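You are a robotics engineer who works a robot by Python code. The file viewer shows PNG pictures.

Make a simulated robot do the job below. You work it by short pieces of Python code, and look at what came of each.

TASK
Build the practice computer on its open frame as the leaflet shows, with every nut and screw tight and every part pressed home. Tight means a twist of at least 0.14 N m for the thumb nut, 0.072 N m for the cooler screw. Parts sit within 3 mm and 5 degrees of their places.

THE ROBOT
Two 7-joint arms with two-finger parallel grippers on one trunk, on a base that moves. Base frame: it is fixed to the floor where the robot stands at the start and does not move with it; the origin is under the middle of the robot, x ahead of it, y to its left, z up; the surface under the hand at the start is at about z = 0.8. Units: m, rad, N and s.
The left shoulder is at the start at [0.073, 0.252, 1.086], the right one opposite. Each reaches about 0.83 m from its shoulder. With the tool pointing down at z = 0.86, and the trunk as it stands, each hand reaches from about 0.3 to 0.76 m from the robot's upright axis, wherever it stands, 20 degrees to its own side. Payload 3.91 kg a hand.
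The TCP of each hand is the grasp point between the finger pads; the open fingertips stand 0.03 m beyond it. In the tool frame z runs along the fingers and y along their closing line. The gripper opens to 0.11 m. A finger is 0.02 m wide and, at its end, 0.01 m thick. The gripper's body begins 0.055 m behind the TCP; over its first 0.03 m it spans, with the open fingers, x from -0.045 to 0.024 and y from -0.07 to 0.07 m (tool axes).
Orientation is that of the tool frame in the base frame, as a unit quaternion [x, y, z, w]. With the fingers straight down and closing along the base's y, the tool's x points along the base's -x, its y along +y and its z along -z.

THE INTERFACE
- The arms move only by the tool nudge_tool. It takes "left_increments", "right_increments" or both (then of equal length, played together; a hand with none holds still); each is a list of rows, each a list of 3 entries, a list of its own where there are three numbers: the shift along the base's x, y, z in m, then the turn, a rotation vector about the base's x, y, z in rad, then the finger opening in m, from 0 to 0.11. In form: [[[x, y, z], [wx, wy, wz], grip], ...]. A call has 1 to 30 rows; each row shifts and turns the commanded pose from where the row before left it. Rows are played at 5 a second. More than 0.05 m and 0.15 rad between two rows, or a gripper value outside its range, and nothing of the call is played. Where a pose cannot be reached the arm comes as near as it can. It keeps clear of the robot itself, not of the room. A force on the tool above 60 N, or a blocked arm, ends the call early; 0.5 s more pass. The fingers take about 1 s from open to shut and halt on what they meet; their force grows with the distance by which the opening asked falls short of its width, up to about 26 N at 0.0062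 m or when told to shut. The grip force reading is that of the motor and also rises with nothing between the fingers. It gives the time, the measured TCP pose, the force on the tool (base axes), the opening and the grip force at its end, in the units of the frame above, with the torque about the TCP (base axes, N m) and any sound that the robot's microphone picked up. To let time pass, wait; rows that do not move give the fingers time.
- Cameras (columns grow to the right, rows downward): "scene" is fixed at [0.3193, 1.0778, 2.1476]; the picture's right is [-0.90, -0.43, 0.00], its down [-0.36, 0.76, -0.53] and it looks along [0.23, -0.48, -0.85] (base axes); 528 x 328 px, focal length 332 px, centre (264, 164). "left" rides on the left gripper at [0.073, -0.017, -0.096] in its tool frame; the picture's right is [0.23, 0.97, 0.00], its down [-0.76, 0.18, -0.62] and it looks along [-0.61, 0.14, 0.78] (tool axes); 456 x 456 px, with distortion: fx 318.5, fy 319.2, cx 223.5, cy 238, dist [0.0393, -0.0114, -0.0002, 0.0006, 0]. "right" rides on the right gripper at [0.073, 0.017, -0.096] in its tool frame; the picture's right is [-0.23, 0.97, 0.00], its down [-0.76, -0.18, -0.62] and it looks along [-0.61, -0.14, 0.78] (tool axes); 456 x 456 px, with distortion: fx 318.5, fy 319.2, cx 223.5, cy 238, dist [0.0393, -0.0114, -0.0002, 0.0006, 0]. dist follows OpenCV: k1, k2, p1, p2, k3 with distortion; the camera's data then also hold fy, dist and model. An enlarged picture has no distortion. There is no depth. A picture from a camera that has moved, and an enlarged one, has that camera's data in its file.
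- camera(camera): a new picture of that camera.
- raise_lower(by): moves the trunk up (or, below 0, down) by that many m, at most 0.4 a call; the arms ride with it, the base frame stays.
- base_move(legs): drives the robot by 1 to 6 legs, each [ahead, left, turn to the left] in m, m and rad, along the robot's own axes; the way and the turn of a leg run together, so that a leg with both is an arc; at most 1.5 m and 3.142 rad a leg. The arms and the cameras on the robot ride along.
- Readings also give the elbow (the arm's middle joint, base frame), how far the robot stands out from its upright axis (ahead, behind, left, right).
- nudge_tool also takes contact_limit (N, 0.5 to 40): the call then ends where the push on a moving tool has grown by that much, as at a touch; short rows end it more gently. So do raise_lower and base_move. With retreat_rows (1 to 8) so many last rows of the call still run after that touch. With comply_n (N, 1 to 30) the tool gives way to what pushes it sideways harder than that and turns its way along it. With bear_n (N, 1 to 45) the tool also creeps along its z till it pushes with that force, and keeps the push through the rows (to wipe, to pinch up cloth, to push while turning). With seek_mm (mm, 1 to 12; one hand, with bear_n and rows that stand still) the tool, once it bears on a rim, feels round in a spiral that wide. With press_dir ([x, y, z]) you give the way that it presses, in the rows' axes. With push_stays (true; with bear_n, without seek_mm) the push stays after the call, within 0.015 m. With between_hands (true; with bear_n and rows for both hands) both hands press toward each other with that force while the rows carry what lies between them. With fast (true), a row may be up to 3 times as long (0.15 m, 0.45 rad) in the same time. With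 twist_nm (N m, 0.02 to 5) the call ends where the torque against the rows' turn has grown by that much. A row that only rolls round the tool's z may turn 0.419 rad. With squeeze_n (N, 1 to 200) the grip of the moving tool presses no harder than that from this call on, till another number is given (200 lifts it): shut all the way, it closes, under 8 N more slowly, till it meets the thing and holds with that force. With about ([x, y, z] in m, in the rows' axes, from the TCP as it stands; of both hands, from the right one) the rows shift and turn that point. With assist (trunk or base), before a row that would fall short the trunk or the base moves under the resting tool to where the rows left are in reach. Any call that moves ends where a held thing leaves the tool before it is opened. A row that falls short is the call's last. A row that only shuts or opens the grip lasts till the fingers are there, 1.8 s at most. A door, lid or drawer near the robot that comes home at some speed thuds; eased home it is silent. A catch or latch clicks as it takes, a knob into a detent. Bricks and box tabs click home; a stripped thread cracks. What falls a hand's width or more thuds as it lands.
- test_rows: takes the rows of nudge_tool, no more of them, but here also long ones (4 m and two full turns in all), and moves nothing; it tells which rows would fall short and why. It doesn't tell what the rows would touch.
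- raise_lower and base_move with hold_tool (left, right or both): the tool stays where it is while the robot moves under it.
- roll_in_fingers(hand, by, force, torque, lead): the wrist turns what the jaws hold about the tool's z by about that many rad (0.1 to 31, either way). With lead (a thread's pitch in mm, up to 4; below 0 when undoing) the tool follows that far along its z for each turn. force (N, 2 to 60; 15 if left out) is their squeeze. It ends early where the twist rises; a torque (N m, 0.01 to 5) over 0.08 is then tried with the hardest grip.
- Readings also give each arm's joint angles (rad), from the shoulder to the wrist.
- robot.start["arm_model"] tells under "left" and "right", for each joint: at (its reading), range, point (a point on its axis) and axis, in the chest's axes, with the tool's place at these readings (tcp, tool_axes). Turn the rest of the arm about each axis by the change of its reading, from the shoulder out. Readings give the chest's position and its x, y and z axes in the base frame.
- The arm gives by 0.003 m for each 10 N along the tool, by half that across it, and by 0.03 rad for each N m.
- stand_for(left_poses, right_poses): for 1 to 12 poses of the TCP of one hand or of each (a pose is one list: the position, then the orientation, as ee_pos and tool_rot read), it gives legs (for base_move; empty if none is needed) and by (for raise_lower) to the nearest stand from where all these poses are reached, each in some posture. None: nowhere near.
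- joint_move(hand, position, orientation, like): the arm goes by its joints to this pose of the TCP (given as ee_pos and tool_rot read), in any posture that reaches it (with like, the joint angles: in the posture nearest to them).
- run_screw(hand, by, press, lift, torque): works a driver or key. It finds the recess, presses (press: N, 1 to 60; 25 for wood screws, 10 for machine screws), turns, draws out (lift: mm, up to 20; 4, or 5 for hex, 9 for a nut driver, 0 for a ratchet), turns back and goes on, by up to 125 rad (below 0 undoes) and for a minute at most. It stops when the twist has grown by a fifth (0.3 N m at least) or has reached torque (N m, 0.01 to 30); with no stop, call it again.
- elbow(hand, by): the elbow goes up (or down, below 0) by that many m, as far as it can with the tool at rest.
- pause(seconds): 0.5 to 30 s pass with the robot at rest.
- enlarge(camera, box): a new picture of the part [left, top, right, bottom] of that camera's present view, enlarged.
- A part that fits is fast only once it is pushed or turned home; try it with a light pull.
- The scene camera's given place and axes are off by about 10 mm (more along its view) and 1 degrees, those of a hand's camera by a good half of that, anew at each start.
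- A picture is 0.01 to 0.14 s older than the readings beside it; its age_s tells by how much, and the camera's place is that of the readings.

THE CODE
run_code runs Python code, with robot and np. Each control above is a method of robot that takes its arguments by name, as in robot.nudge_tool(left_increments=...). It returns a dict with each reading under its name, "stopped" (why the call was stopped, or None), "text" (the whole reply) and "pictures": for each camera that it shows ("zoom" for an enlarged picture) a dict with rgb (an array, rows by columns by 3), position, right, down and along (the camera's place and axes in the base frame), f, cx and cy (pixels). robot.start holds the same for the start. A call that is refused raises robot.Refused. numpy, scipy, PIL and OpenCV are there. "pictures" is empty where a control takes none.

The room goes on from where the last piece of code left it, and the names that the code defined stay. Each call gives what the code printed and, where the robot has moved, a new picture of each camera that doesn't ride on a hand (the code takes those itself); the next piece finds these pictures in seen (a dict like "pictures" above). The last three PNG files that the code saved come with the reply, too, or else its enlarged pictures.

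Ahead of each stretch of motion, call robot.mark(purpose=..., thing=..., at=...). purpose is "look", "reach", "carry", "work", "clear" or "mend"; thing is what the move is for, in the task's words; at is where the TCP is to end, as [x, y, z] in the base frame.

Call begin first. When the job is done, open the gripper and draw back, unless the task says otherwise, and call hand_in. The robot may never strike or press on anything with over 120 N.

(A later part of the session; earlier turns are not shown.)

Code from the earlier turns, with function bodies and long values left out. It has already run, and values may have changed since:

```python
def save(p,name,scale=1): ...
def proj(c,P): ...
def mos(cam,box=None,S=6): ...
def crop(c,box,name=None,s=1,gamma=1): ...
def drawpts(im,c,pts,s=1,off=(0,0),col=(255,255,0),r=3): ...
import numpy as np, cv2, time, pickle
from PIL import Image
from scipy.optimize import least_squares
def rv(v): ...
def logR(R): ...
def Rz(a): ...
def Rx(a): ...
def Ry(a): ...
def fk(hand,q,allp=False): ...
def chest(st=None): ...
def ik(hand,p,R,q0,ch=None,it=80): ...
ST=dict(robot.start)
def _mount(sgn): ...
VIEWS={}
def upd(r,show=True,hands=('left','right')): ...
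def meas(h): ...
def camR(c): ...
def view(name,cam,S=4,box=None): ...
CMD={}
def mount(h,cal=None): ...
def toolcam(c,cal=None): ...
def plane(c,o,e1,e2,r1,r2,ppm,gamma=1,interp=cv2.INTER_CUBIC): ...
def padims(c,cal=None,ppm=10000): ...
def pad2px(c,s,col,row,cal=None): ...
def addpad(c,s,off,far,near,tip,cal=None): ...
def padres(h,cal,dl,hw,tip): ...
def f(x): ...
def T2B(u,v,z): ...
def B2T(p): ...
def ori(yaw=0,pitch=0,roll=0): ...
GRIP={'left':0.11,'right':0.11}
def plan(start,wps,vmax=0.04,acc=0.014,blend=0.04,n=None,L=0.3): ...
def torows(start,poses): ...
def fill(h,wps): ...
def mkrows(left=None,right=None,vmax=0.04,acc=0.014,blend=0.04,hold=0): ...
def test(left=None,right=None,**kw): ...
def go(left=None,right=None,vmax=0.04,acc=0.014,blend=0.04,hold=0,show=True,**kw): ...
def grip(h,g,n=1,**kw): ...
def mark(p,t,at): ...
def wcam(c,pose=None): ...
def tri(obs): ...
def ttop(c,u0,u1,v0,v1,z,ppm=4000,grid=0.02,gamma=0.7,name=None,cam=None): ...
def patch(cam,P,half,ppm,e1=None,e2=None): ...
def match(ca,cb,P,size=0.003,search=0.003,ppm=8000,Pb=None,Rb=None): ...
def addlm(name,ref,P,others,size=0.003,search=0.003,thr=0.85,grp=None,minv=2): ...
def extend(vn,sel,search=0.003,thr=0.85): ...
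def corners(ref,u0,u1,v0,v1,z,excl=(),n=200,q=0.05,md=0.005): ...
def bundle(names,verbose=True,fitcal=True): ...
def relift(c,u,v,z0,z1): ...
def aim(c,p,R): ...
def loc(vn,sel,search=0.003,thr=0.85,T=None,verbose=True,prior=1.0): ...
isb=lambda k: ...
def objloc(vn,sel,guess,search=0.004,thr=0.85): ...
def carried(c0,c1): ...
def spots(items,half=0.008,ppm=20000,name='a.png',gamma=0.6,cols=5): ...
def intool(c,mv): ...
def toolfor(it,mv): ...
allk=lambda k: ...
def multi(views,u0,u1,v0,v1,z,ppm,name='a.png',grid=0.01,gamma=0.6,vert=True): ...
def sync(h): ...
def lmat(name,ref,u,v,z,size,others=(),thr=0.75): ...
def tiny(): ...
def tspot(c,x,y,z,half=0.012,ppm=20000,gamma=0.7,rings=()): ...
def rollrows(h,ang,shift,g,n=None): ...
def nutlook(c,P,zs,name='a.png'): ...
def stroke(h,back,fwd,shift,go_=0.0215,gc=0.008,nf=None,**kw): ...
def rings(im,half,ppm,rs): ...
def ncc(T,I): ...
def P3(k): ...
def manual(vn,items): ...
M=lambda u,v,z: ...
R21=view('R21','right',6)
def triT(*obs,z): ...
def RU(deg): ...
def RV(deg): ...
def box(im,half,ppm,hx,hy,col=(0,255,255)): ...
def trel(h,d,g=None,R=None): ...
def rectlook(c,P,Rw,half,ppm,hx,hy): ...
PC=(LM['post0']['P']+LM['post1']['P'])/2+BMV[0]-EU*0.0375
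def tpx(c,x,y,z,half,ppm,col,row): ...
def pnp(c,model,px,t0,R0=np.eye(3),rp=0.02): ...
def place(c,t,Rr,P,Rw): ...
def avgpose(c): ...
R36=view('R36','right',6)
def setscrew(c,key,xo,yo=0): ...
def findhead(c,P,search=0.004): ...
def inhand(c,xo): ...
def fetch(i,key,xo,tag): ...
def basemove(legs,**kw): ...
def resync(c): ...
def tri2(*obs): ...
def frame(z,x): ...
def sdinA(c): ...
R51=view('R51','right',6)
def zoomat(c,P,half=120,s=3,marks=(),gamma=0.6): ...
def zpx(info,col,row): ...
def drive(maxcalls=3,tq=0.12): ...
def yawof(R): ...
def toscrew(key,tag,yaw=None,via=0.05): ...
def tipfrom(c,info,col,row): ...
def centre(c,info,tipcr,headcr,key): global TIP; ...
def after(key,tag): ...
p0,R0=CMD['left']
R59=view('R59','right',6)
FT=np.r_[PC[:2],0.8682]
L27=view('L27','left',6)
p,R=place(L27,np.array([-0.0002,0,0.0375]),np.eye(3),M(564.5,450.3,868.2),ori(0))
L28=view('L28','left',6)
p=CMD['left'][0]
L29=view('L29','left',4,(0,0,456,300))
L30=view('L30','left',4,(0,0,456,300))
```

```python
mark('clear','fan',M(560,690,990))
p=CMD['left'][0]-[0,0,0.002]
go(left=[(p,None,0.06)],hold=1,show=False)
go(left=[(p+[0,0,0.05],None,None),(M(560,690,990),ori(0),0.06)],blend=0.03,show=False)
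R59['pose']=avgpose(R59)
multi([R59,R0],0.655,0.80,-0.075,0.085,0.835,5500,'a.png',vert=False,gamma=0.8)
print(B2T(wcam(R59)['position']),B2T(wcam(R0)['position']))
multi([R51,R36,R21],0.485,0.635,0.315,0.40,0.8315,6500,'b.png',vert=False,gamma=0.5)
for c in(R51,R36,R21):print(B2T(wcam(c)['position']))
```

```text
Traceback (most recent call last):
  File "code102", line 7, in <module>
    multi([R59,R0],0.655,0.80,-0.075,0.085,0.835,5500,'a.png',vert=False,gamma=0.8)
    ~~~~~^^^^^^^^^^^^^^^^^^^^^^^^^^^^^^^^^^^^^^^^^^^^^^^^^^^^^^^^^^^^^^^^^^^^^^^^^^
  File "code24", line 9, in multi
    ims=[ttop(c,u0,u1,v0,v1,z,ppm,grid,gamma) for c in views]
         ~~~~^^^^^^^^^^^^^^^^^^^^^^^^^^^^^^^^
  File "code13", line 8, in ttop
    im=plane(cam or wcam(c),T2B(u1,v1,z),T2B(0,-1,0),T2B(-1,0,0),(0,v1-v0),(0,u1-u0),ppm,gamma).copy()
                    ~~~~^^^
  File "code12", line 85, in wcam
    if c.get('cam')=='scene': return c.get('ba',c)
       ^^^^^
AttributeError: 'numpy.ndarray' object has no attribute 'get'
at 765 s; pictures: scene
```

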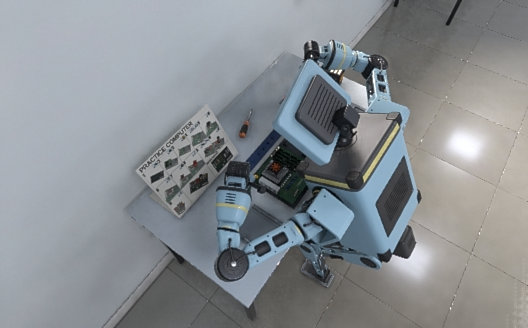

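```python
V=VIEWS
multi([R59,V['R0']],0.655,0.80,-0.075,0.085,0.835,5500,'a.png',vert=False,gamma=0.8)
print(B2T(wcam(R59)['position']),B2T(wcam(V['R0'])['position']))
multi([R51,R36,R21],0.485,0.635,0.315,0.40,0.8315,6500,'b.png',vert=False,gamma=0.5)
for c in(R51,R36,R21):print(B2T(wcam(c)['position']))
```

```text
[0.6164 0.0069 1.0537] [ 0.3582 -0.0117  1.2306]
[0.6098 0.199  1.0524]
[0.5443 0.4814 0.9795]
[0.5375 0.3181 0.9647]
at 765 s; pictures: a.png, b.png
```

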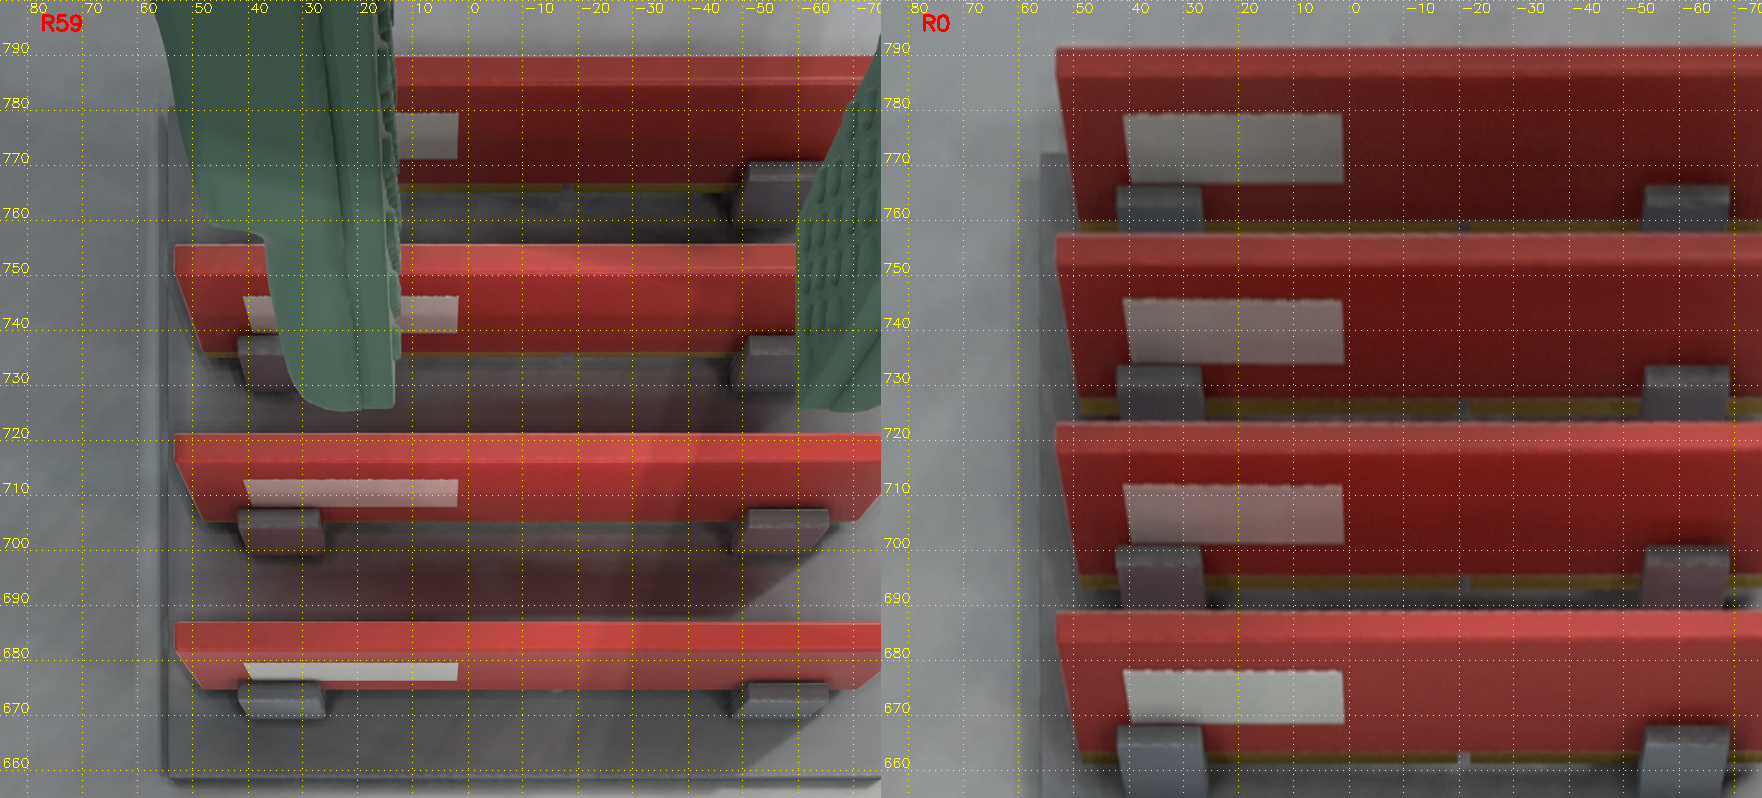

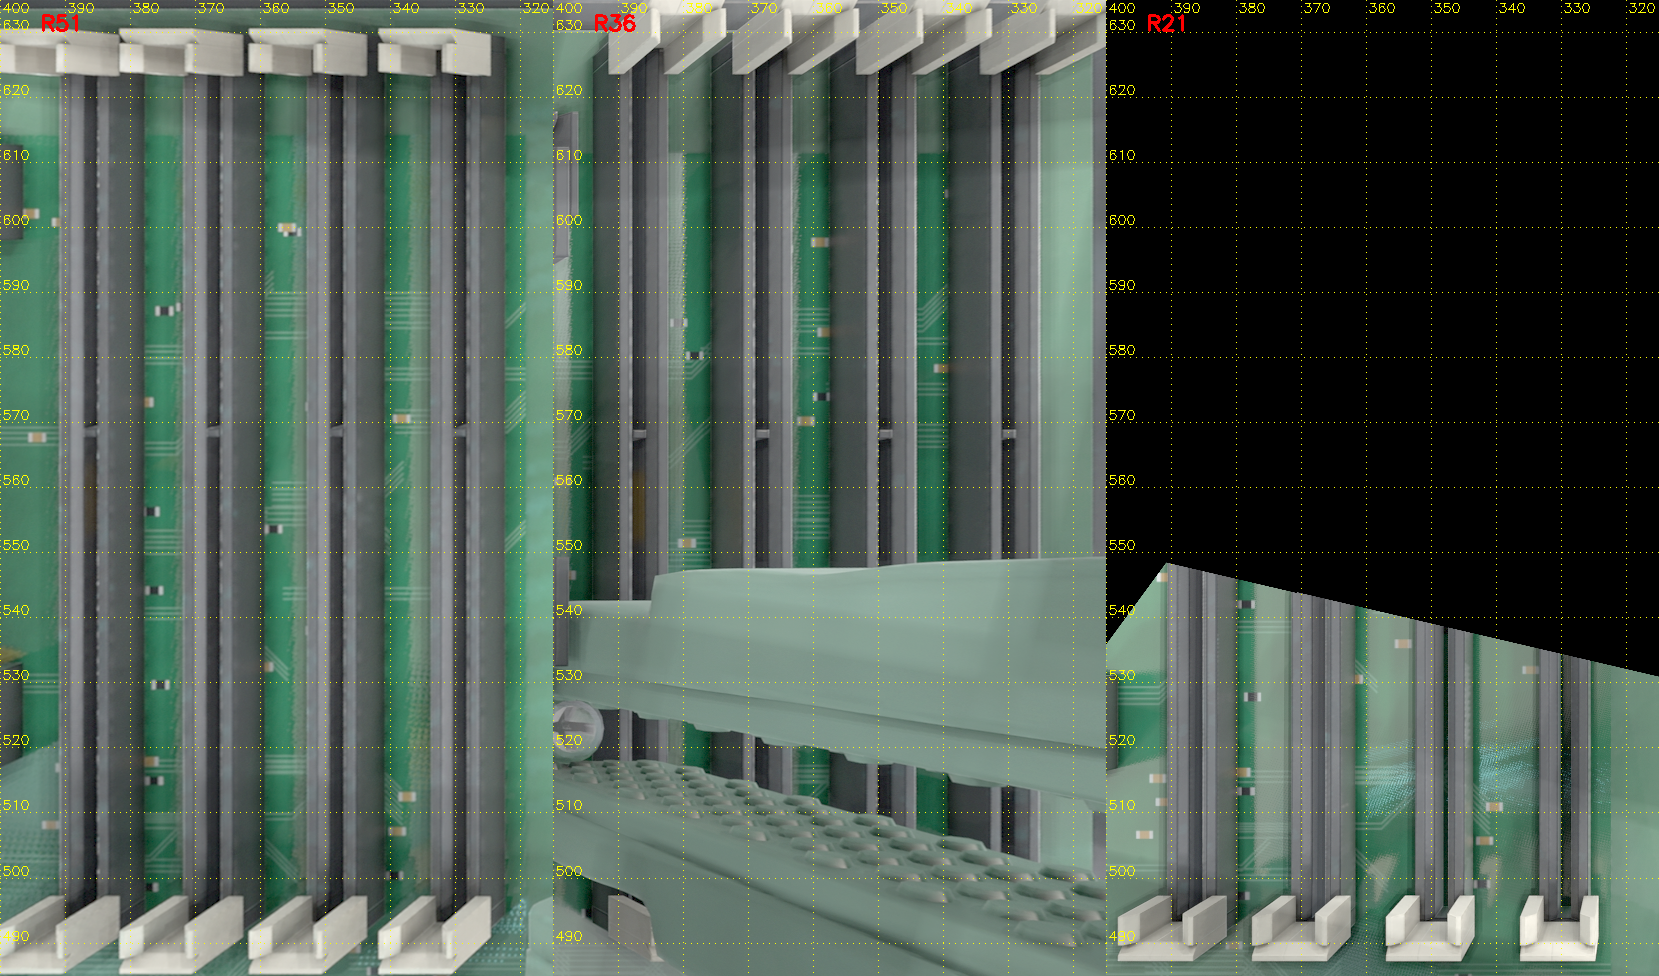

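```python
RAMP=[M(683.8+34*i,-13.4,837.3) for i in range(4)]
SLOT=[M(560.4,v,832) for v in(386.6,367.6,348.6,329.7)]
Rr_=ori(-90);XO=-0.004
def rampre(i): return RAMP[i]-Rr_@np.array([XO,0,0.044])
mark('reach','memory stick',RAMP[0]+[0,0,0.014])
go(right=[(rampre(0)+[0,0,0.03],ori(-70),0.02),(rampre(0),Rr_,0.02)],blend=0.025)
R60=view('R60','right',6);R60['pose']=avgpose(R60)
ttop(R60,0.67,0.76,-0.09,0.06,0.8373,9000,0.01,0.8,name='a.png');print(B2T(wcam(R60)['position']))
```

```text
t 768.7 stopped: None
   right joints allow a turn about the tool's z of : [3.84, -1.92]
   stops so far : 1, the hardest at 61 N
   right [0.673, -0.1206, 0.883] F [-0.5, 0.0, 0.3] M [0.0, 0.04, -0.04] w 0.0199 gf 0.0
   err right uvz mm [-0.1  0.3  1.7] mrad [ 4. -1. -2.] at uvz [ 0.6837 -0.0091  0.883 ]
[0.6999 0.0618 0.9772]
at 769 s; pictures: scene, a.png
```

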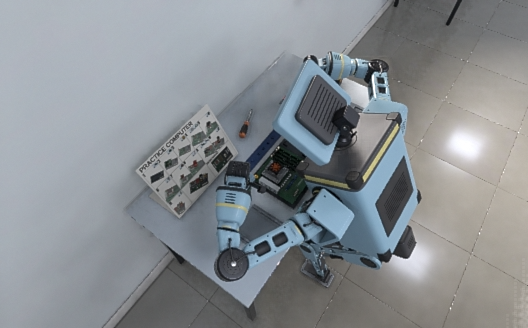

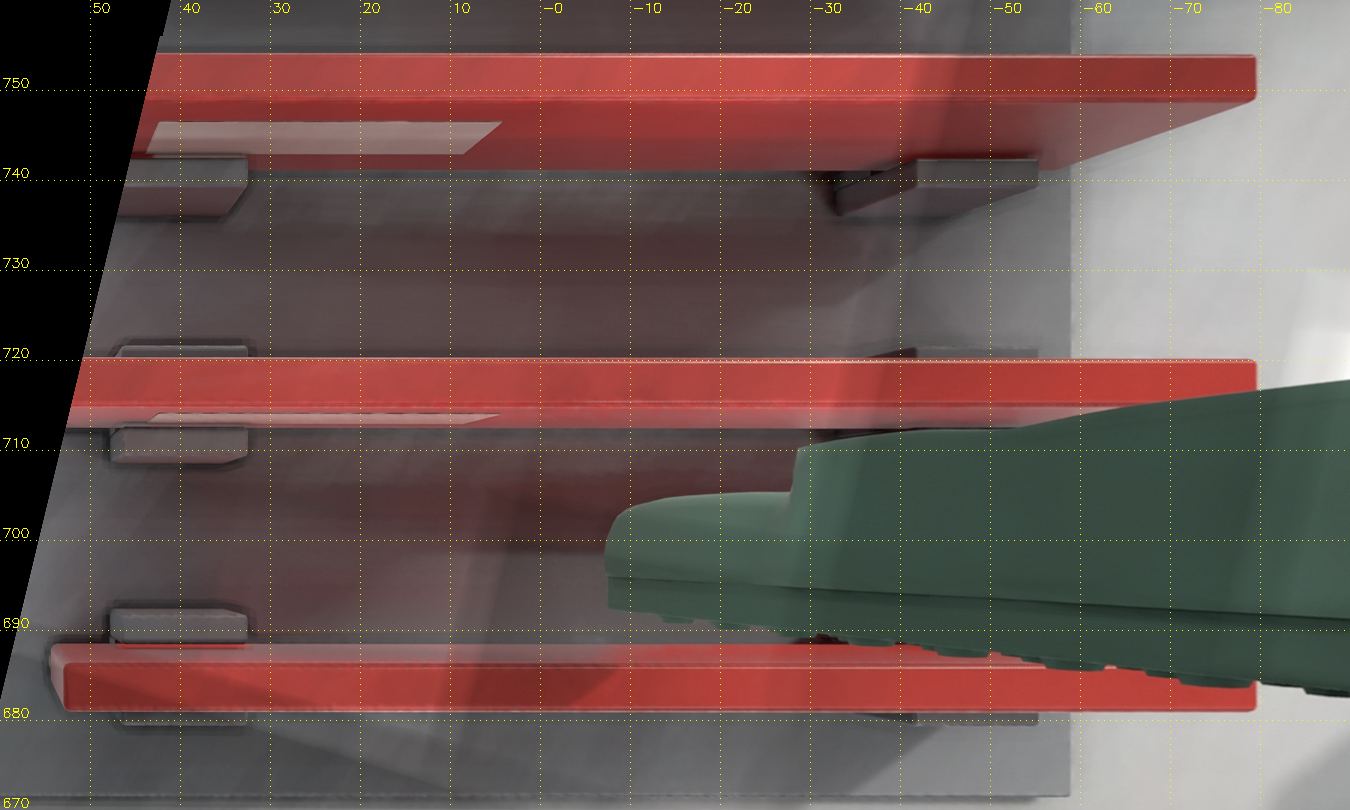

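```python
RAMP=[M(683.6+34*i,-13.7,836.6) for i in range(4)]
def ramcarry(i,c,tag):
    p,R=aim(c,RAMP[i]-Rr_@np.array([XO,0,0.014]),Rr_)
    go(right=[(p,R,0.016)],vmax=0.015,acc=0.006,show=False)
    grip('right',0.0,squeeze_n=200)
    tp=SLOT[i]-ori(0)@np.array([XO,0,0.048+0.013])
    mark('carry','memory stick',tp-[0,0,0.018])
    go(right=[(p+[0,0,0.075],None),(tp+T2B(0.0,-0.04,0.04),ori(0)),(tp,ori(0))],vmax=0.04,acc=0.01,blend=0.03,show=False)
    c=view(tag,'right',6);loc(tag,isb,thr=0.8)
    ramlook(c);return c
def ramlook(c,z=0.014):
    im=plane(toolcam(c),[0.075,-0.012,z],[-1,0,0],[0,1,0],(0,0.155),(0,0.024),11000,0.7).copy()
    for x in np.arange(-80,76,1):
        col=int((75-x)*11)
        if 0<=col<im.shape[1]: im[:(10 if x%5 else 20),col]=(255,255,0)
        if x%10==0: cv2.putText(im,str(x),(col+2,32),0,0.45,(255,255,0),1)
    im[132,::4]=(0,255,255)
    for xe in(XO*1e3+66.7,XO*1e3-66.7): im[::3,int((75-xe)*11)]=(0,255,255)
    Image.fromarray(im).save('a.png')
c=ramcarry(0,R60,'R61');save(c,'b.png',0.35)
```

```text
t 770.6 stopped: None
   left_mean force : [-0.03, -0.08, -0.09]
   right_mean force : [-0.28, -0.28, -0.06]
   right joints allow a turn about the tool's z of : [3.84, -1.92]
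   stops so far : 1, the hardest at 61 N
   right [0.6736, -0.1196, 0.8507] F [-1.0, 0.8, 0.2] M [0.01, 0.0, 0.01] w 0.005 gf 25.9
no landmarks
at 773 s; pictures: scene, a.png, b.png
```

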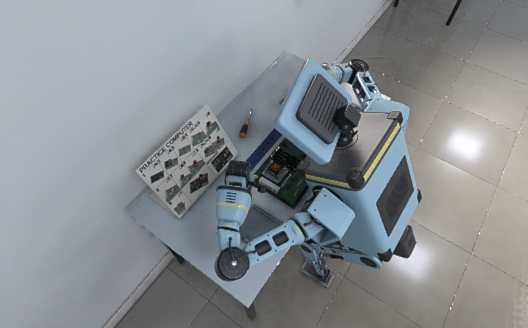

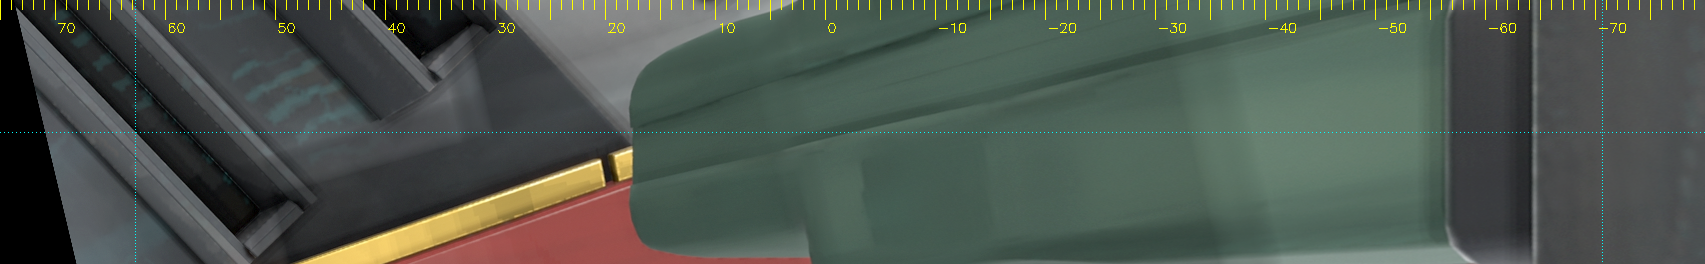

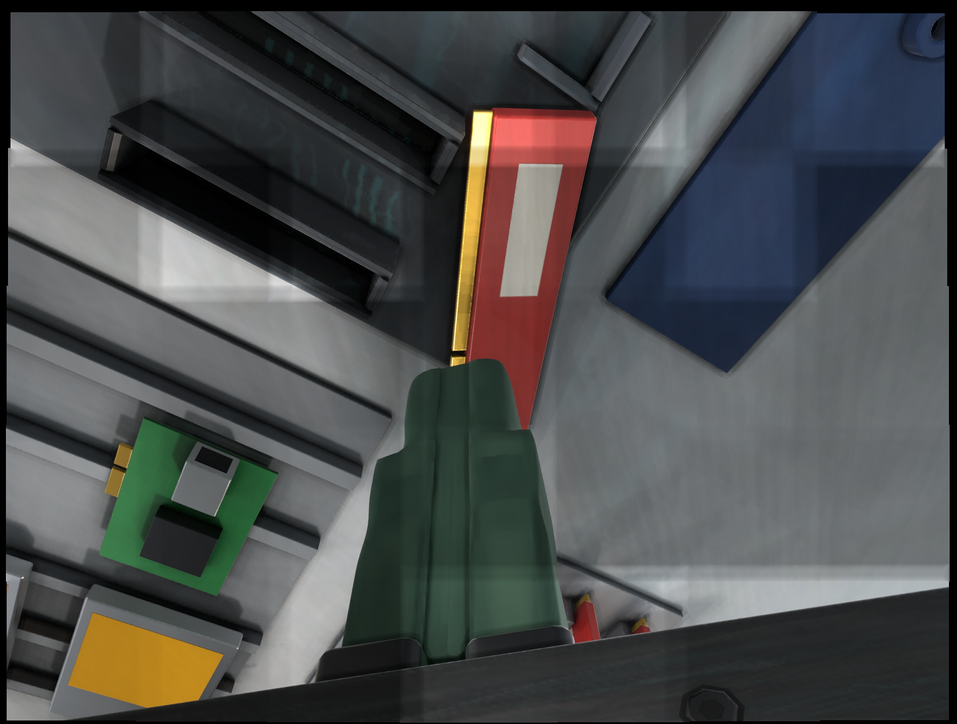

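```python
print(LAST['text'])
print(B2T(meas('right')[0]),yawof(meas('right')[1]))
S3=view('S3','scene',6,(255,65,335,135));save(S3,'b.png',2)
c=V['R61'];c['pose']=avgpose(c)
ttop(c,0.56,0.72,0.06,0.26,0.815,6000,0.01,0.7,name='a.png');print(B2T(wcam(c)['position']))
```

```text
t: 773.2
left_ee_pos: [0.6611, 0.5869, 0.9887]
left_tool_rot: [0.078, 0.997, -0.001, 0.0]
left_wrist_force: [1.0, -1.0, -0.2]
left_moment: [0.02, -0.01, 0.02]
left_width: 0.0598
left_finger_force: 0.0
left_joint angles: [2.428, 1.258, -1.585, 2.337, 1.85, -1.707, 1.107]
left_elbow: [0.5445, 0.8689, 1.13]
right_ee_pos: [0.64, 0.0581, 0.9297]
right_tool_rot: [0.468, 0.884, 0.001, 0.002]
right_wrist_force: [-0.3, -0.4, -0.6]
right_moment: [0.03, -0.01, -0.04]
right_width: 0.0
right_finger_force: 20.4
right_joint angles: [1.915, 0.906, -1.234, 2.155, -1.571, 1.789, -1.105]
right_elbow: [0.4683, -0.1867, 1.0531]
right joints allow a turn about the tool's z of: [4.014, -1.745]
trunk travel left (down, up): [-0.351, 0.163]
robot x, y, heading: [0.2604, 0.3476, -0.165]
stands out: [0.484, 0.306, 0.623, 0.569]
chest position: [0.3098, 0.3398, 1.0976]
chest axes: [[0.8483, -0.1421, -0.5101], [0.1659, 0.9861, 0.0012], [0.5029, -0.0857, 0.8601]]
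stops so far: 1, the hardest at 61 N
stopped in row 11 (right hand): the held thing left the tool; the commanded pose is now the measured one
[0.6219 0.1618 0.9297] -46.39481292499348
[0.585  0.2254 1.0234]
at 773 s; pictures: b.png, a.png
```

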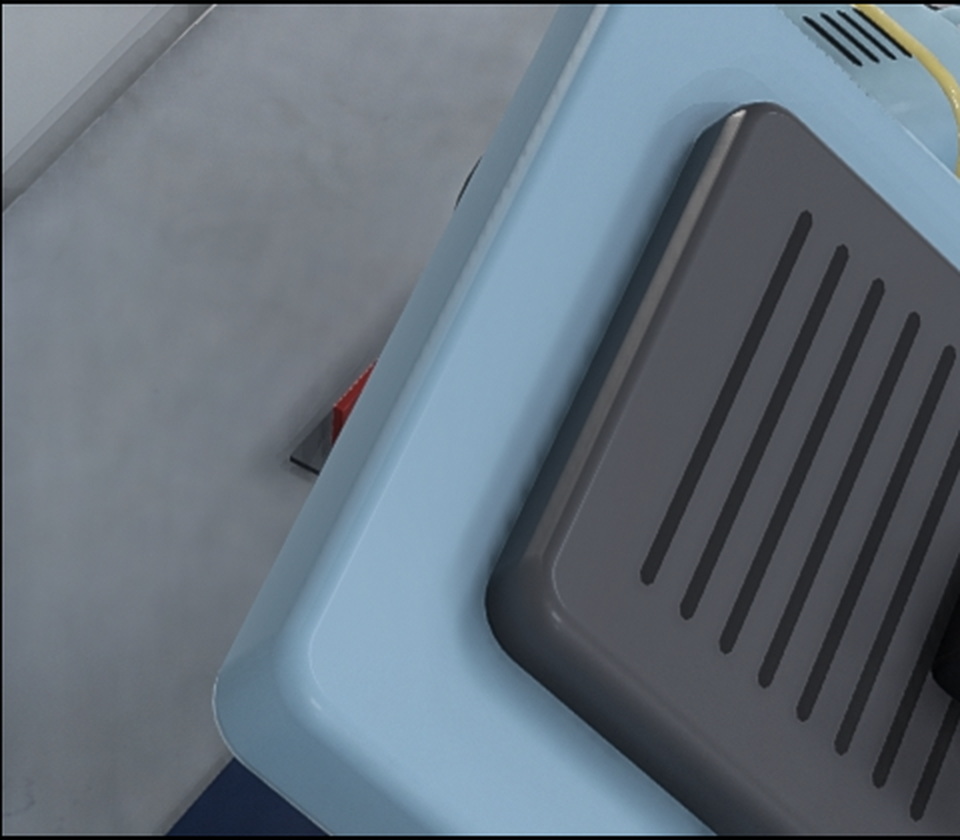

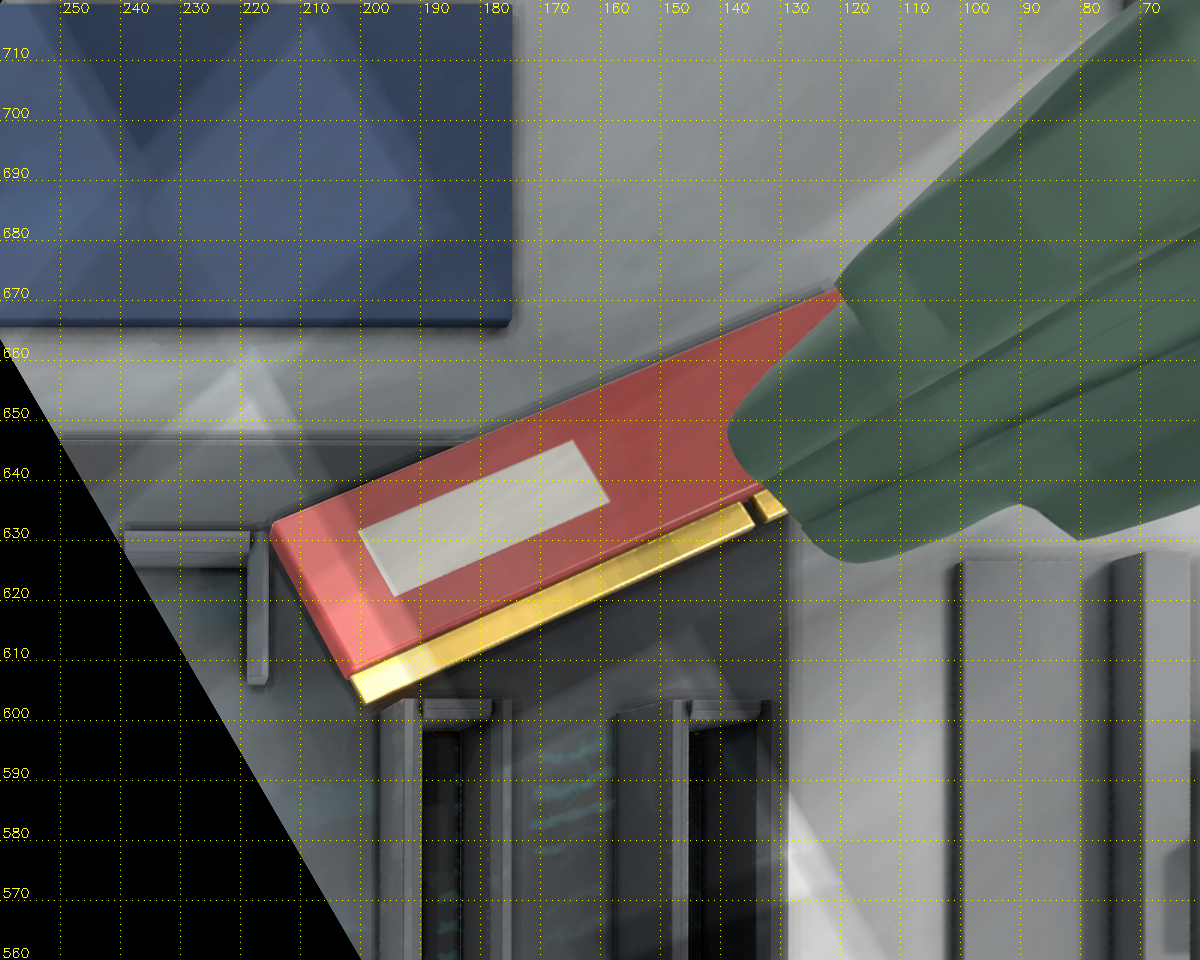

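```python
R61=V['R61'];CMD['right']=(R61['pose'][0]+[0,0,0.0012],R61['pose'][1])
mark('mend','memory stick',M(655,113,840))
go(right=[(M(655,113,900),ori(-67),0.06)],vmax=0.025,acc=0.008)
R62=view('R62','right',6);R62['pose']=avgpose(R62)
ttop(R62,0.58,0.71,0.06,0.24,0.815,7000,0.01,0.7,name='a.png');print(B2T(wcam(R62)['position']))
```

```text
t 775.6 stopped: None
   right joints allow a turn about the tool's z of : [3.84, -1.92]
   stops so far : 1, the hardest at 61 N
   right [0.6659, 0.0064, 0.9017] F [-0.7, -0.8, 0.7] M [0.0, 0.01, -0.01] w 0.0598 gf 0.0
   err right uvz mm [0.9 2.1 1.7] mrad [2. 4. 6.] at uvz [0.6559 0.1151 0.9017]
[0.644  0.1874 0.9951]
at 776 s; pictures: scene, a.png
```

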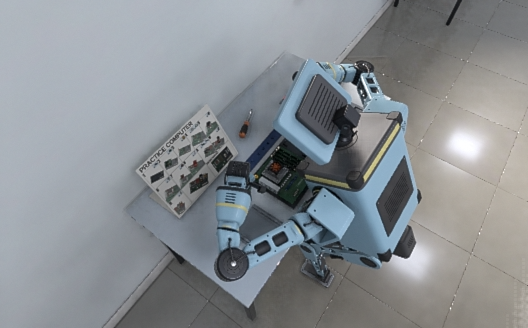

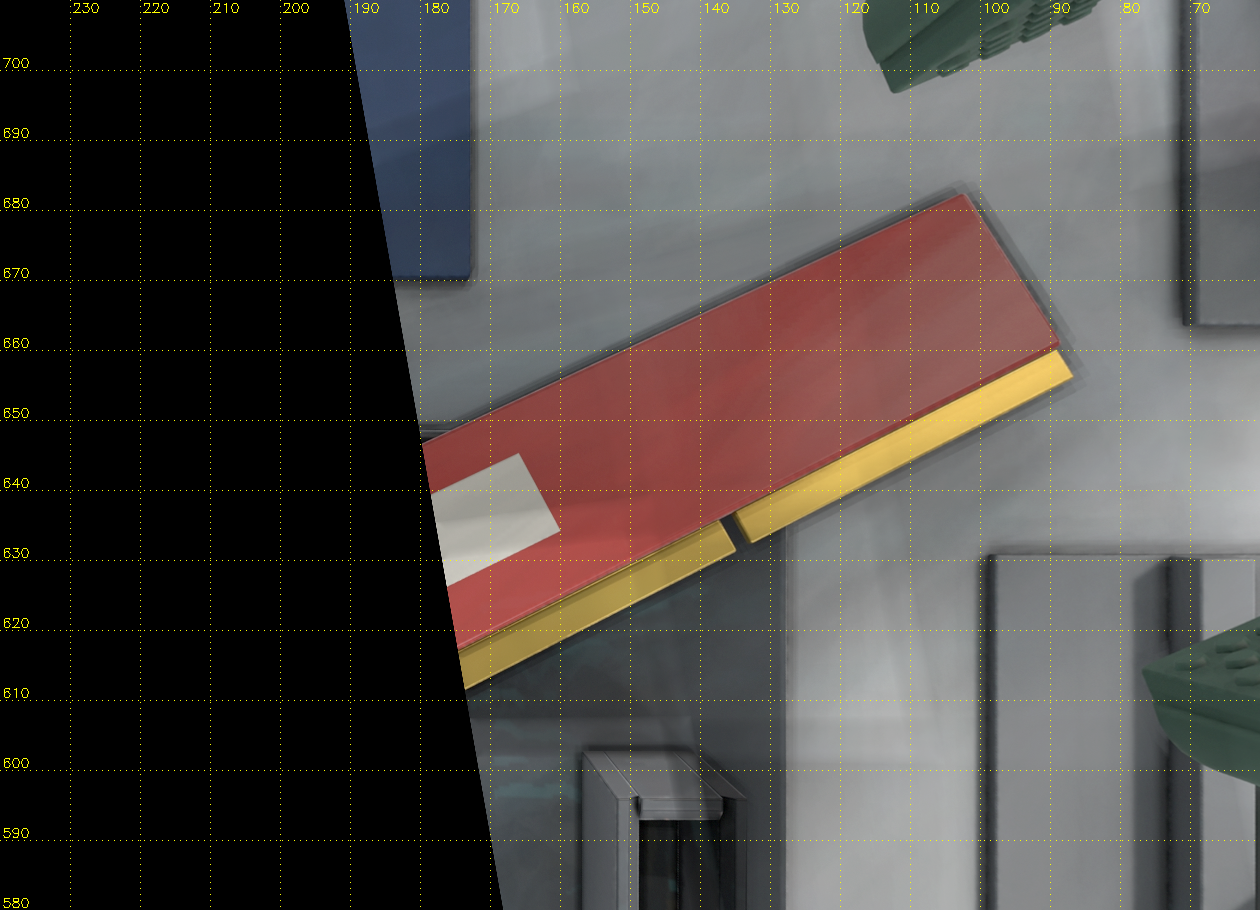

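```python
obs=[(R61,633,215,lambda d:(0,0,2.6)),(R61,607.5,201.3,lambda d:(0,d[0],2.6)),(R61,602.3,199,lambda d:(0,d[1],.65)),(R61,632.4,134.4,lambda d:(d[2],d[1],.65)),
(R61,646.6,164.7,lambda d:(d[3],d[4],2.6)),(R61,636.5,158.5,lambda d:(d[3],d[5],2.6)),(R61,631.5,200.3,lambda d:(d[6],d[4],2.6)),(R61,620.7,194.3,lambda d:(d[6],d[5],2.6)),
(R62,645.2,165.9,lambda d:(d[3],d[4],2.6)),(R62,634.3,160,lambda d:(d[3],d[5],2.6)),(R62,631.5,135,lambda d:(d[2],d[1],.65)),(R62,682.3,102,lambda d:(133.35,0,2.6)),(R62,661,88.7,lambda d:(133.35,d[0],2.6)),(R62,656.4,86.7,lambda d:(133.35,d[1],.65))]
pxs=[proj(wcam(c),M(u,v,815)) for c,u,v,f_ in obs]
s_=T2B(0.39,-0.92,0);h_=T2B(-0.92,-0.39,0);Rs0=np.stack([s_,h_,np.cross(s_,h_)],1);U_,_,Vt_=np.linalg.svd(Rs0);Rs0=U_@Vt_;print(Rs0[:,2])
sg=np.sign(Rs0[2,2])
def f(x):
    R=rv(x[3:6])@Rs0;o=M(633,215,820)+x[:3];d=x[6:13]*1e3;out=[]
    for (c,u,v,m),px in zip(obs,pxs):
        q=np.array(m(d))*[1,1,sg]/1e3;out.append((proj(wcam(c),o+R@q+(x[13:16] if c is R61 else 0))-px)/2)
    return np.r_[np.concatenate(out),x[13:16]/0.0008]
s=least_squares(f,np.r_[np.zeros(6),np.array([27,32,73,52,7,19,12])/1e3,0,0,0],x_scale=1e-3)
x=s.x;Rst=rv(x[3:6])@Rs0;ost=M(633,215,820)+x[:3];print(s.fun.round(1),'dims',x[6:13]*1e3,x[13:]*1e3)
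print('origin',B2T(ost)*1e3,'s',B2T(Rst[:,0]),'h',B2T(Rst[:,1]),'n',B2T(Rst[:,2]*sg))
Hh=x[7]
for ss in(0,0.035,0.0667,0.1,0.13335): print(ss,B2T(ost+Rst@[ss,0,0])*1e3,B2T(ost+Rst@[ss,Hh,0])*1e3)
```

```text
[ 0.  0. -1.]
[-1.2 -0.4  0.8  1.2  0.8 -0.7 -0.6  0.1  0.3  0.1  0.  -0.1  0.1 -0.2 -0.1  0.2 -0.2  0.2  0.  -0.1 -0.6  0.1  1.5 -0.2 -0.6  1.3 -0.1 -1.5 -1.2  0.7  0.3] dims [26.573  31.3611 73.1383 51.5353  6.56   18.2543 11.8664] [-0.9857  0.5635  0.2751]
origin [628.9002 215.776  830.8877] s [ 0.4137 -0.8854 -0.212 ] h [-0.8762 -0.4504  0.1715] n [ 0.2473 -0.1148  0.9621]
0 [628.9002 215.776  830.8877] [601.4224 201.6496 836.2664]
0.035 [643.3792 184.7872 823.4679] [615.9014 170.6608 828.8466]
0.0667 [656.4931 156.7203 816.7477] [629.0152 142.5938 822.1264]
0.1 [670.2688 127.2366 809.6883] [642.791  113.1102 815.067 ]
0.13335 [684.0653  97.7088 802.6183] [656.5874  83.5823 807.997 ]
at 776 s; pictures: none, as the robot has not moved
```

```python
sS,hS,nS=Rst[:,0],Rst[:,1],Rst[:,2]*sg
RA=frame(-nS,-sS);gp=ost+sS*0.095+hS*Hh/2+nS*0.026
p,R=aim(R62,gp,RA)
go(right=[(p+nS*0.02,R,0.042),(p,R,0.040)],vmax=0.012,acc=0.005,blend=0.01,show=False)
R63=view('R63','right',6)
def ramflat(c,z=0.0234):
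    im=plane(toolcam(c),[0.075,-0.025,z],[-1,0,0],[0,1,0],(0,0.12),(0,0.05),8000,0.7).copy()
    for y in(-0.0157,0.0157): im[int((y+0.025)*8000),::4]=(0,255,255)
    for x_ in(0.095-0.0515,0.095-0.13335): im[::4,int((0.075-x_)*8000)]=(0,255,255)
    return im
Image.fromarray(ramflat(R63)).save('a.png');print(ST['right_wrist_force'])
```

```text
[-0.2, -0.2, -0.5]
at 778 s; pictures: scene, a.png
```

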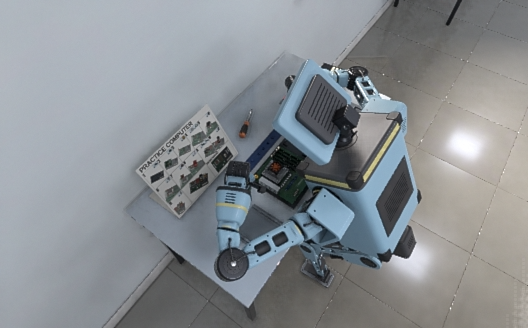

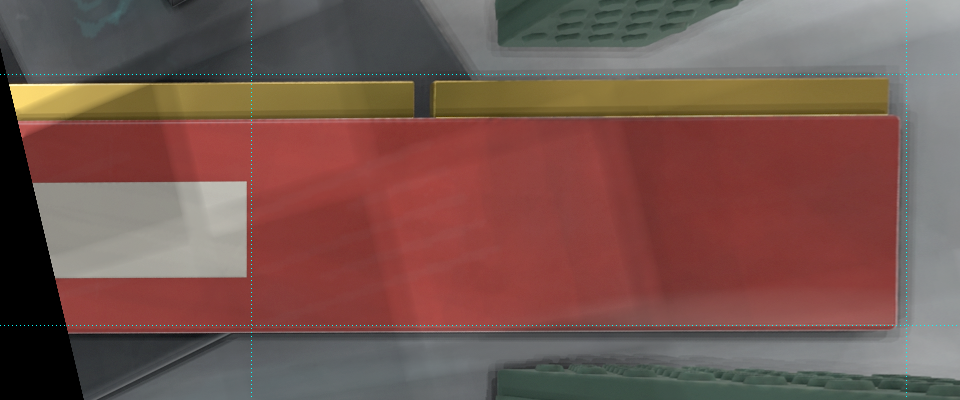

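```python
import inspect
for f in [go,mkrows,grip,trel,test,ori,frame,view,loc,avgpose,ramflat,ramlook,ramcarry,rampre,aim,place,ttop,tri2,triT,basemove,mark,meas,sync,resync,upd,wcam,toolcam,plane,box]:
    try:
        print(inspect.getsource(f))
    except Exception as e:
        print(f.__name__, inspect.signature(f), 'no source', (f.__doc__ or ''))
print(CMD,GRIP)
print(ost,Rst,sS,hS,nS,Hh,gp)
tiny()
```

```text
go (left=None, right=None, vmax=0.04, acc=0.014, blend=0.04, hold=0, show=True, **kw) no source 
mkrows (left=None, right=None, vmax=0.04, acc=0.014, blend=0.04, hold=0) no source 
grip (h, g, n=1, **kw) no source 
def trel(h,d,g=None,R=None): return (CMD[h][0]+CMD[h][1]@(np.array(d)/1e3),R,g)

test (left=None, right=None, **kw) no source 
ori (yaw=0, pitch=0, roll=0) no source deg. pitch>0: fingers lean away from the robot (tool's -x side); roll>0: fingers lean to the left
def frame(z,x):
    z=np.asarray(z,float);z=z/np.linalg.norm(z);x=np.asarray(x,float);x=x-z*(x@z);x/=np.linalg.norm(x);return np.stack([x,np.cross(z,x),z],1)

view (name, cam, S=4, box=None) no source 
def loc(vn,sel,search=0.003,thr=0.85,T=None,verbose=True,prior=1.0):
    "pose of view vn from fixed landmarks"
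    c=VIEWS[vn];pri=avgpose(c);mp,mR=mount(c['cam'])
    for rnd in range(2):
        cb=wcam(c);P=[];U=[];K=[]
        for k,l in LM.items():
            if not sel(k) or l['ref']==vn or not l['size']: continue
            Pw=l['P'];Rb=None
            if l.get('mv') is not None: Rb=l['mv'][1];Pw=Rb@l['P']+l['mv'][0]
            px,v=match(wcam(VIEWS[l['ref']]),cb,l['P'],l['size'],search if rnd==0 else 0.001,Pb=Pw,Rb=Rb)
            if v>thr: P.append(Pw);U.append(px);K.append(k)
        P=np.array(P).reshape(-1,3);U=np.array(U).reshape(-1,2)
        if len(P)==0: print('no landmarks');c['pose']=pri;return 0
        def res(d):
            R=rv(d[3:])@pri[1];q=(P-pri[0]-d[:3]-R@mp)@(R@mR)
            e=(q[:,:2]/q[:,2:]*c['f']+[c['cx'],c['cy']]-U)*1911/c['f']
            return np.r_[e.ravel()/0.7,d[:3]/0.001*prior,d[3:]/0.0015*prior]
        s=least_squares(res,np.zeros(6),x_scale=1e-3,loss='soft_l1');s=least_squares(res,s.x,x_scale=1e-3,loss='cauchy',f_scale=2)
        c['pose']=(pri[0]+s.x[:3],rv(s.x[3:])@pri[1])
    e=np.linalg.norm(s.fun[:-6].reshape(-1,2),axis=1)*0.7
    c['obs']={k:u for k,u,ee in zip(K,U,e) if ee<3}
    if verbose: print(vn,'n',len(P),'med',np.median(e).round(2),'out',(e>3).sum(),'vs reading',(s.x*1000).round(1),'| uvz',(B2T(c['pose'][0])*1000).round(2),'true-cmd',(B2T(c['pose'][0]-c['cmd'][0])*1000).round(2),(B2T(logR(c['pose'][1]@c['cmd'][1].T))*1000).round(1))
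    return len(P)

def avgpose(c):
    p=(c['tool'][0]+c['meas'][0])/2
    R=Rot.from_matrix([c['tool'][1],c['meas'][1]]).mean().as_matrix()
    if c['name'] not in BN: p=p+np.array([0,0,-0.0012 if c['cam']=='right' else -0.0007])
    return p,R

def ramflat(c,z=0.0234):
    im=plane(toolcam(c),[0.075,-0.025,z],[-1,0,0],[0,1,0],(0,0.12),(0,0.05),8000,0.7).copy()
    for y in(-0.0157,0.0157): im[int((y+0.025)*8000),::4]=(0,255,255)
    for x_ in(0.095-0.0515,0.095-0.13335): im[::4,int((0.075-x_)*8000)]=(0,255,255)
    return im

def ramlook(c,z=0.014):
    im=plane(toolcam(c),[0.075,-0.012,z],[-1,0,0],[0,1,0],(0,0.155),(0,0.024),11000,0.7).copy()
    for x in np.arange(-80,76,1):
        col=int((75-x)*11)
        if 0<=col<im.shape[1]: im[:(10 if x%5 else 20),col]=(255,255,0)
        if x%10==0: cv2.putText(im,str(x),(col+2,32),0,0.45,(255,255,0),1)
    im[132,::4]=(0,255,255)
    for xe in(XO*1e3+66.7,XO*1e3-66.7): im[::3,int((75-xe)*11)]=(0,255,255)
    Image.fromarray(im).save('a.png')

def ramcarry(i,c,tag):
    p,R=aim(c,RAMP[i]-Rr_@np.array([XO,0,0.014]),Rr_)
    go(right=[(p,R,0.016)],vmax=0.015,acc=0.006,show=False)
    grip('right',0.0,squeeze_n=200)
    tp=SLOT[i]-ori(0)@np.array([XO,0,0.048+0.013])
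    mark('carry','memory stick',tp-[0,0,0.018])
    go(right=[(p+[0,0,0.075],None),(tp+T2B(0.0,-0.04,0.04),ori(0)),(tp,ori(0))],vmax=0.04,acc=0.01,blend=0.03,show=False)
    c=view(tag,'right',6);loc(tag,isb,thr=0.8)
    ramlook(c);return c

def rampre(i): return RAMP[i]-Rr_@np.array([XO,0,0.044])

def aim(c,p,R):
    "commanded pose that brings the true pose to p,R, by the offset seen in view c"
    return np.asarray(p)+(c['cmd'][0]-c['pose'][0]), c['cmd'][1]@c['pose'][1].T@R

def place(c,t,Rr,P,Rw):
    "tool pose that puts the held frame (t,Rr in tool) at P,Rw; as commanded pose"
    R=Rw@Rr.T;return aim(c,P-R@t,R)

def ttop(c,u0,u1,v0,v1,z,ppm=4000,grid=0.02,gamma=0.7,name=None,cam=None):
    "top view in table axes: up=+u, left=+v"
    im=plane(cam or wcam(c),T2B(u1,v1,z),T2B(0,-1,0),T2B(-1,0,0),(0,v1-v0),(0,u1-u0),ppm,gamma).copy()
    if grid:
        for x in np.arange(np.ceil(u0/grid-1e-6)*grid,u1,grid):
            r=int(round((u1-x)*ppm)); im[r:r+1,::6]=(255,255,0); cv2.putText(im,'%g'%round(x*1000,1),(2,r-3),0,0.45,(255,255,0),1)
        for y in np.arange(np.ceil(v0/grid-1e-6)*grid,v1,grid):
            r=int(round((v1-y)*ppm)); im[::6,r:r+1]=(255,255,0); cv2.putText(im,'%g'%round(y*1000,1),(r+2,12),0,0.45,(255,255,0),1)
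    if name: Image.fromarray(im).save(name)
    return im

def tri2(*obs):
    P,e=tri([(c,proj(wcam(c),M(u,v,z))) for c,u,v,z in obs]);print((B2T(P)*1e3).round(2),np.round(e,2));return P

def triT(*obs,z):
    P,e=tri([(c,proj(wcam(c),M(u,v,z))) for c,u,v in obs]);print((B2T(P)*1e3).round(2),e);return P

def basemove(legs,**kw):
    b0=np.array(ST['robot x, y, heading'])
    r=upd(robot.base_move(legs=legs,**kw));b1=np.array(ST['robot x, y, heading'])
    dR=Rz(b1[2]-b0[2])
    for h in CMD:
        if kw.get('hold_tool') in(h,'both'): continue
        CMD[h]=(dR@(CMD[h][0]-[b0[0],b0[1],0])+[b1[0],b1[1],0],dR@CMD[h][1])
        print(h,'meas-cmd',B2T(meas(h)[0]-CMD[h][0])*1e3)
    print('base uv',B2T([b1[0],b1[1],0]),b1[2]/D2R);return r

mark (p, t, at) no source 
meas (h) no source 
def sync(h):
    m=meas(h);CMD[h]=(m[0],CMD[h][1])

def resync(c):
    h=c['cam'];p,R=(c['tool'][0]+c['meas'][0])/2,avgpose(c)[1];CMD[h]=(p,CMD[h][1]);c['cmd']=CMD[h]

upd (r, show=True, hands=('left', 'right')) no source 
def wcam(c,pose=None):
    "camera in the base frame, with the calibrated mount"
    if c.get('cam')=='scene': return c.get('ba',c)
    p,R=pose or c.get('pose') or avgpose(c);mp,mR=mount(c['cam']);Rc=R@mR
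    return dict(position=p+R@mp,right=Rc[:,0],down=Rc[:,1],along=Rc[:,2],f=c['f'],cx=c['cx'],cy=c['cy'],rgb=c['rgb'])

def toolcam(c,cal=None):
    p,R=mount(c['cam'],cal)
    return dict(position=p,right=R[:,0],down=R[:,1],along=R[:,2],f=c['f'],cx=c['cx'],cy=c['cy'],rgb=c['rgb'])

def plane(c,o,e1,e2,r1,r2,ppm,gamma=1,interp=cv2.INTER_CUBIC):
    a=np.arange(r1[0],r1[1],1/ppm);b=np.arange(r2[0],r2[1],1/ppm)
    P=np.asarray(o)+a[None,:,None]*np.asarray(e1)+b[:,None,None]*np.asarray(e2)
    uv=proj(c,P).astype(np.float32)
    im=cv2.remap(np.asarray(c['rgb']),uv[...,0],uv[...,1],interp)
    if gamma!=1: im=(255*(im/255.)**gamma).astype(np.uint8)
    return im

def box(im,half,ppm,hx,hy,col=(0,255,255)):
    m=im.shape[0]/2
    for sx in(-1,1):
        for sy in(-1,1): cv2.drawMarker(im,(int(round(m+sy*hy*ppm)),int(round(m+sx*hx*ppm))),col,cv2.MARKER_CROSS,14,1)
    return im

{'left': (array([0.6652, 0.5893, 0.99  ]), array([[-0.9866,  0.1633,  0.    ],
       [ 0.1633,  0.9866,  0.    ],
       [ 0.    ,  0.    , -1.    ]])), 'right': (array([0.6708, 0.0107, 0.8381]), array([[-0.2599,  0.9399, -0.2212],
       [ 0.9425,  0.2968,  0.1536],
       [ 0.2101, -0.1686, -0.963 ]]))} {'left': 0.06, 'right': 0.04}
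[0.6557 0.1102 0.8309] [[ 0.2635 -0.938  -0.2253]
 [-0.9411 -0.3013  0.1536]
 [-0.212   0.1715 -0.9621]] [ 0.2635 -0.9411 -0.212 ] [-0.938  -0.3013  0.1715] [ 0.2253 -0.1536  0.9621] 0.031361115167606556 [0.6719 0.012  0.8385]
at 778 s; pictures: t.png
```

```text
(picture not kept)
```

```python
c=view('R70','right',4)
Image.fromarray(ramflat(c)).save('a.png')
r=robot.camera(camera='right');Image.fromarray(r['pictures']['right']['rgb']).resize((912,912)).save('b.png')
r=robot.enlarge(camera='scene',box=[150,100,400,280]);Image.fromarray(r['pictures']['zoom']['rgb']).save('c.png')
print({k:v for k,v in ST.items() if k not in('pictures','text')})
```

```text
{'stopped': None, 't': 778.2, 'left_ee_pos': [0.663, 0.5894, 0.9877], 'left_tool_rot': [0.078, 0.997, -0.002, 0.0], 'left_wrist_force': [0.3, -0.1, -0.4], 'left_moment': [0.0, -0.01, 0.02], 'left_width': 0.0598, 'left_finger_force': 0.1, 'left_joint angles': [2.431, 1.258, -1.581, 2.335, 1.854, -1.71, 1.107], 'left_elbow': [0.545, 0.8689, 1.1289], 'right_ee_pos': [0.6731, 0.0109, 0.8386], 'right_tool_rot': [0.592, 0.794, -0.004, -0.135], 'right_wrist_force': [-0.2, -0.2, -0.5], 'right_moment': [-0.02, -0.02, 0.03], 'right_width': 0.0412, 'right_finger_force': 0.0, 'right_joint angles': [1.758, 0.92, -1.299, 1.805, -1.515, 1.679, -1.157], 'right_elbow': [0.457, -0.1881, 1.0171], 'trunk travel left (down, up)': [-0.351, 0.163], 'robot x, y, heading': [0.2605, 0.3478, -0.165], 'stands out': [0.571, 0.306, 0.625, 0.573], 'chest position': [0.3115, 0.3421, 1.0966], 'chest axes': [[0.8472, -0.1425, -0.5118], [0.1659, 0.9861, 0.0], [0.5047, -0.0849, 0.8591]], 'arm_model': {'left': {'at': [2.16438, 0.85486, -1.14878, 1.81759, 1.73311, -2.0101, 1.00845], 'range': [[-1.15192, 2.96706], [-0.40143, 2.56563], [-2.56563, 2.56563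], [0.03491, 2.51327], [-2.86234, 2.86234], [-2.00713, 2.00713], [-3.00197, 3.00197]], 'point': [[0.02, 0.182, 0.0], [0.02, 0.252, 0.0], [0.0743, 0.3273, 0.0367], [0.2113, 0.4851, 0.1439], [0.2491, 0.4275, 0.2202], [0.2905, 0.2677, 0.3482], [0.3186, 0.2677, 0.3009]], 'axis': [[0.0, -1.0, 0.0], [-0.5594, 0.0, 0.8289], [-0.544, -0.7545, -0.3671], [0.7665, -0.2688, -0.5833], [-0.1982, 0.7649, -0.6129], [-0.7267, -0.5343, -0.4318], [-0.511, 0.0004, 0.8596]], 'slides': [False, False, False, False, False, False, False], 'tcp': [0.3876, 0.2677, 0.1849], 'tool_axes': [[-0.8596, -0.0013, -0.511], [-0.0009, 1.0, -0.001], [0.511, -0.0004, -0.8596]]}, 'right': {'at': [2.38709, 0.40387, -1.16239, 1.7565, -1.1877, 2.00992, -1.64585], 'range': [[-1.15192, 2.96706], [-0.40143, 2.56563], [-2.56563, 2.56563], [0.03491, 2.51327], [-2.86234, 2.86234], [-2.00713, 2.00713], [-3.00197, 3.00197]], 'point': [[0.02, -0.182, 0.0], [0.02, -0.252, 0.0], [0.0829, -0.2912, 0.0669], [0.2283, -0.3575, 0.239], [0.2312, -0.2757, 0.3012], [0.1981, -0.0873, 0.3852], [0.2263, -0.0872, 0.3379]], 'axis': [[0.0, -1.0, 0.0], [0.7286, 0.0, -0.685], [0.6299, -0.3929, 0.67], [-0.7755, -0.3653, 0.5149], [-0.158, 0.902, 0.4019], [-0.8568, 0.0771, -0.5099], [0.5115, 0.0011, -0.8593]], 'slides': [False, False, False, False, False, False, False], 'tcp': [0.2953, -0.0871, 0.2219], 'tool_axes': [[-0.8593, 0.0021, -0.5115], [0.0013, 1.0, 0.002], [0.5115, 0.0011, -0.8593]]}}, "left joints allow a turn about the tool's z of": [4.014, -1.92], 'left_mean force': [-0.03, -0.08, -0.09], 'right_mean force': [-0.28, -0.28, -0.06], "right joints allow a turn about the tool's z of": [4.189, -1.745], 'stopped in row 8 (left hand)': "the force on the tool changed by as much as was asked; the commanded pose now lies on the row's line,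 as far along as the tool got", 'stopped in row 7 (right hand)': "the force on the tool changed by as much as was asked; the commanded pose now lies on the row's line, as far along as the tool got", 'fingers rolled': 5.288, 'strokes': 4, 'stopped in row 10 (right hand)': "the force on the tool changed by as much as was asked; the commanded pose now lies on the row's line, as far along as the tool got", 'stopped in row 9 (right hand)': 'the force on the tool passed its limit at 61 N (the readings are from after the stop); the commanded pose is now the measured one', 'stopped in row 6 (right hand)': "the force on the tool changed by as much as was asked; the commanded pose now lies on the row's line, as far along as the tool got", 'heard': 'snap', 'stopped in row 11 (right hand)': 'the held thing left the tool; the commanded pose is now the measured one', 'stopped in row 12 (right hand)': "the force on the tool changed by as much as was asked; the commanded pose now lies on the row's line, as far along as the tool got", 'turned': 14.382, 'right hand out of reach, approached as far as the arm can': 'row 2 (row 2: joint 4 at its end (1 is at the shoulder); short by 0.009 m and 0.0 rad)', 'stops so far': '1, the hardest at 61 N', 'stopped in row 11 (left hand)': "the force on the tool changed by as much as was asked; the commanded pose now lies on the row's line, as far along as the tool got"}
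at 778 s; pictures: a.png, b.png, c.png
```

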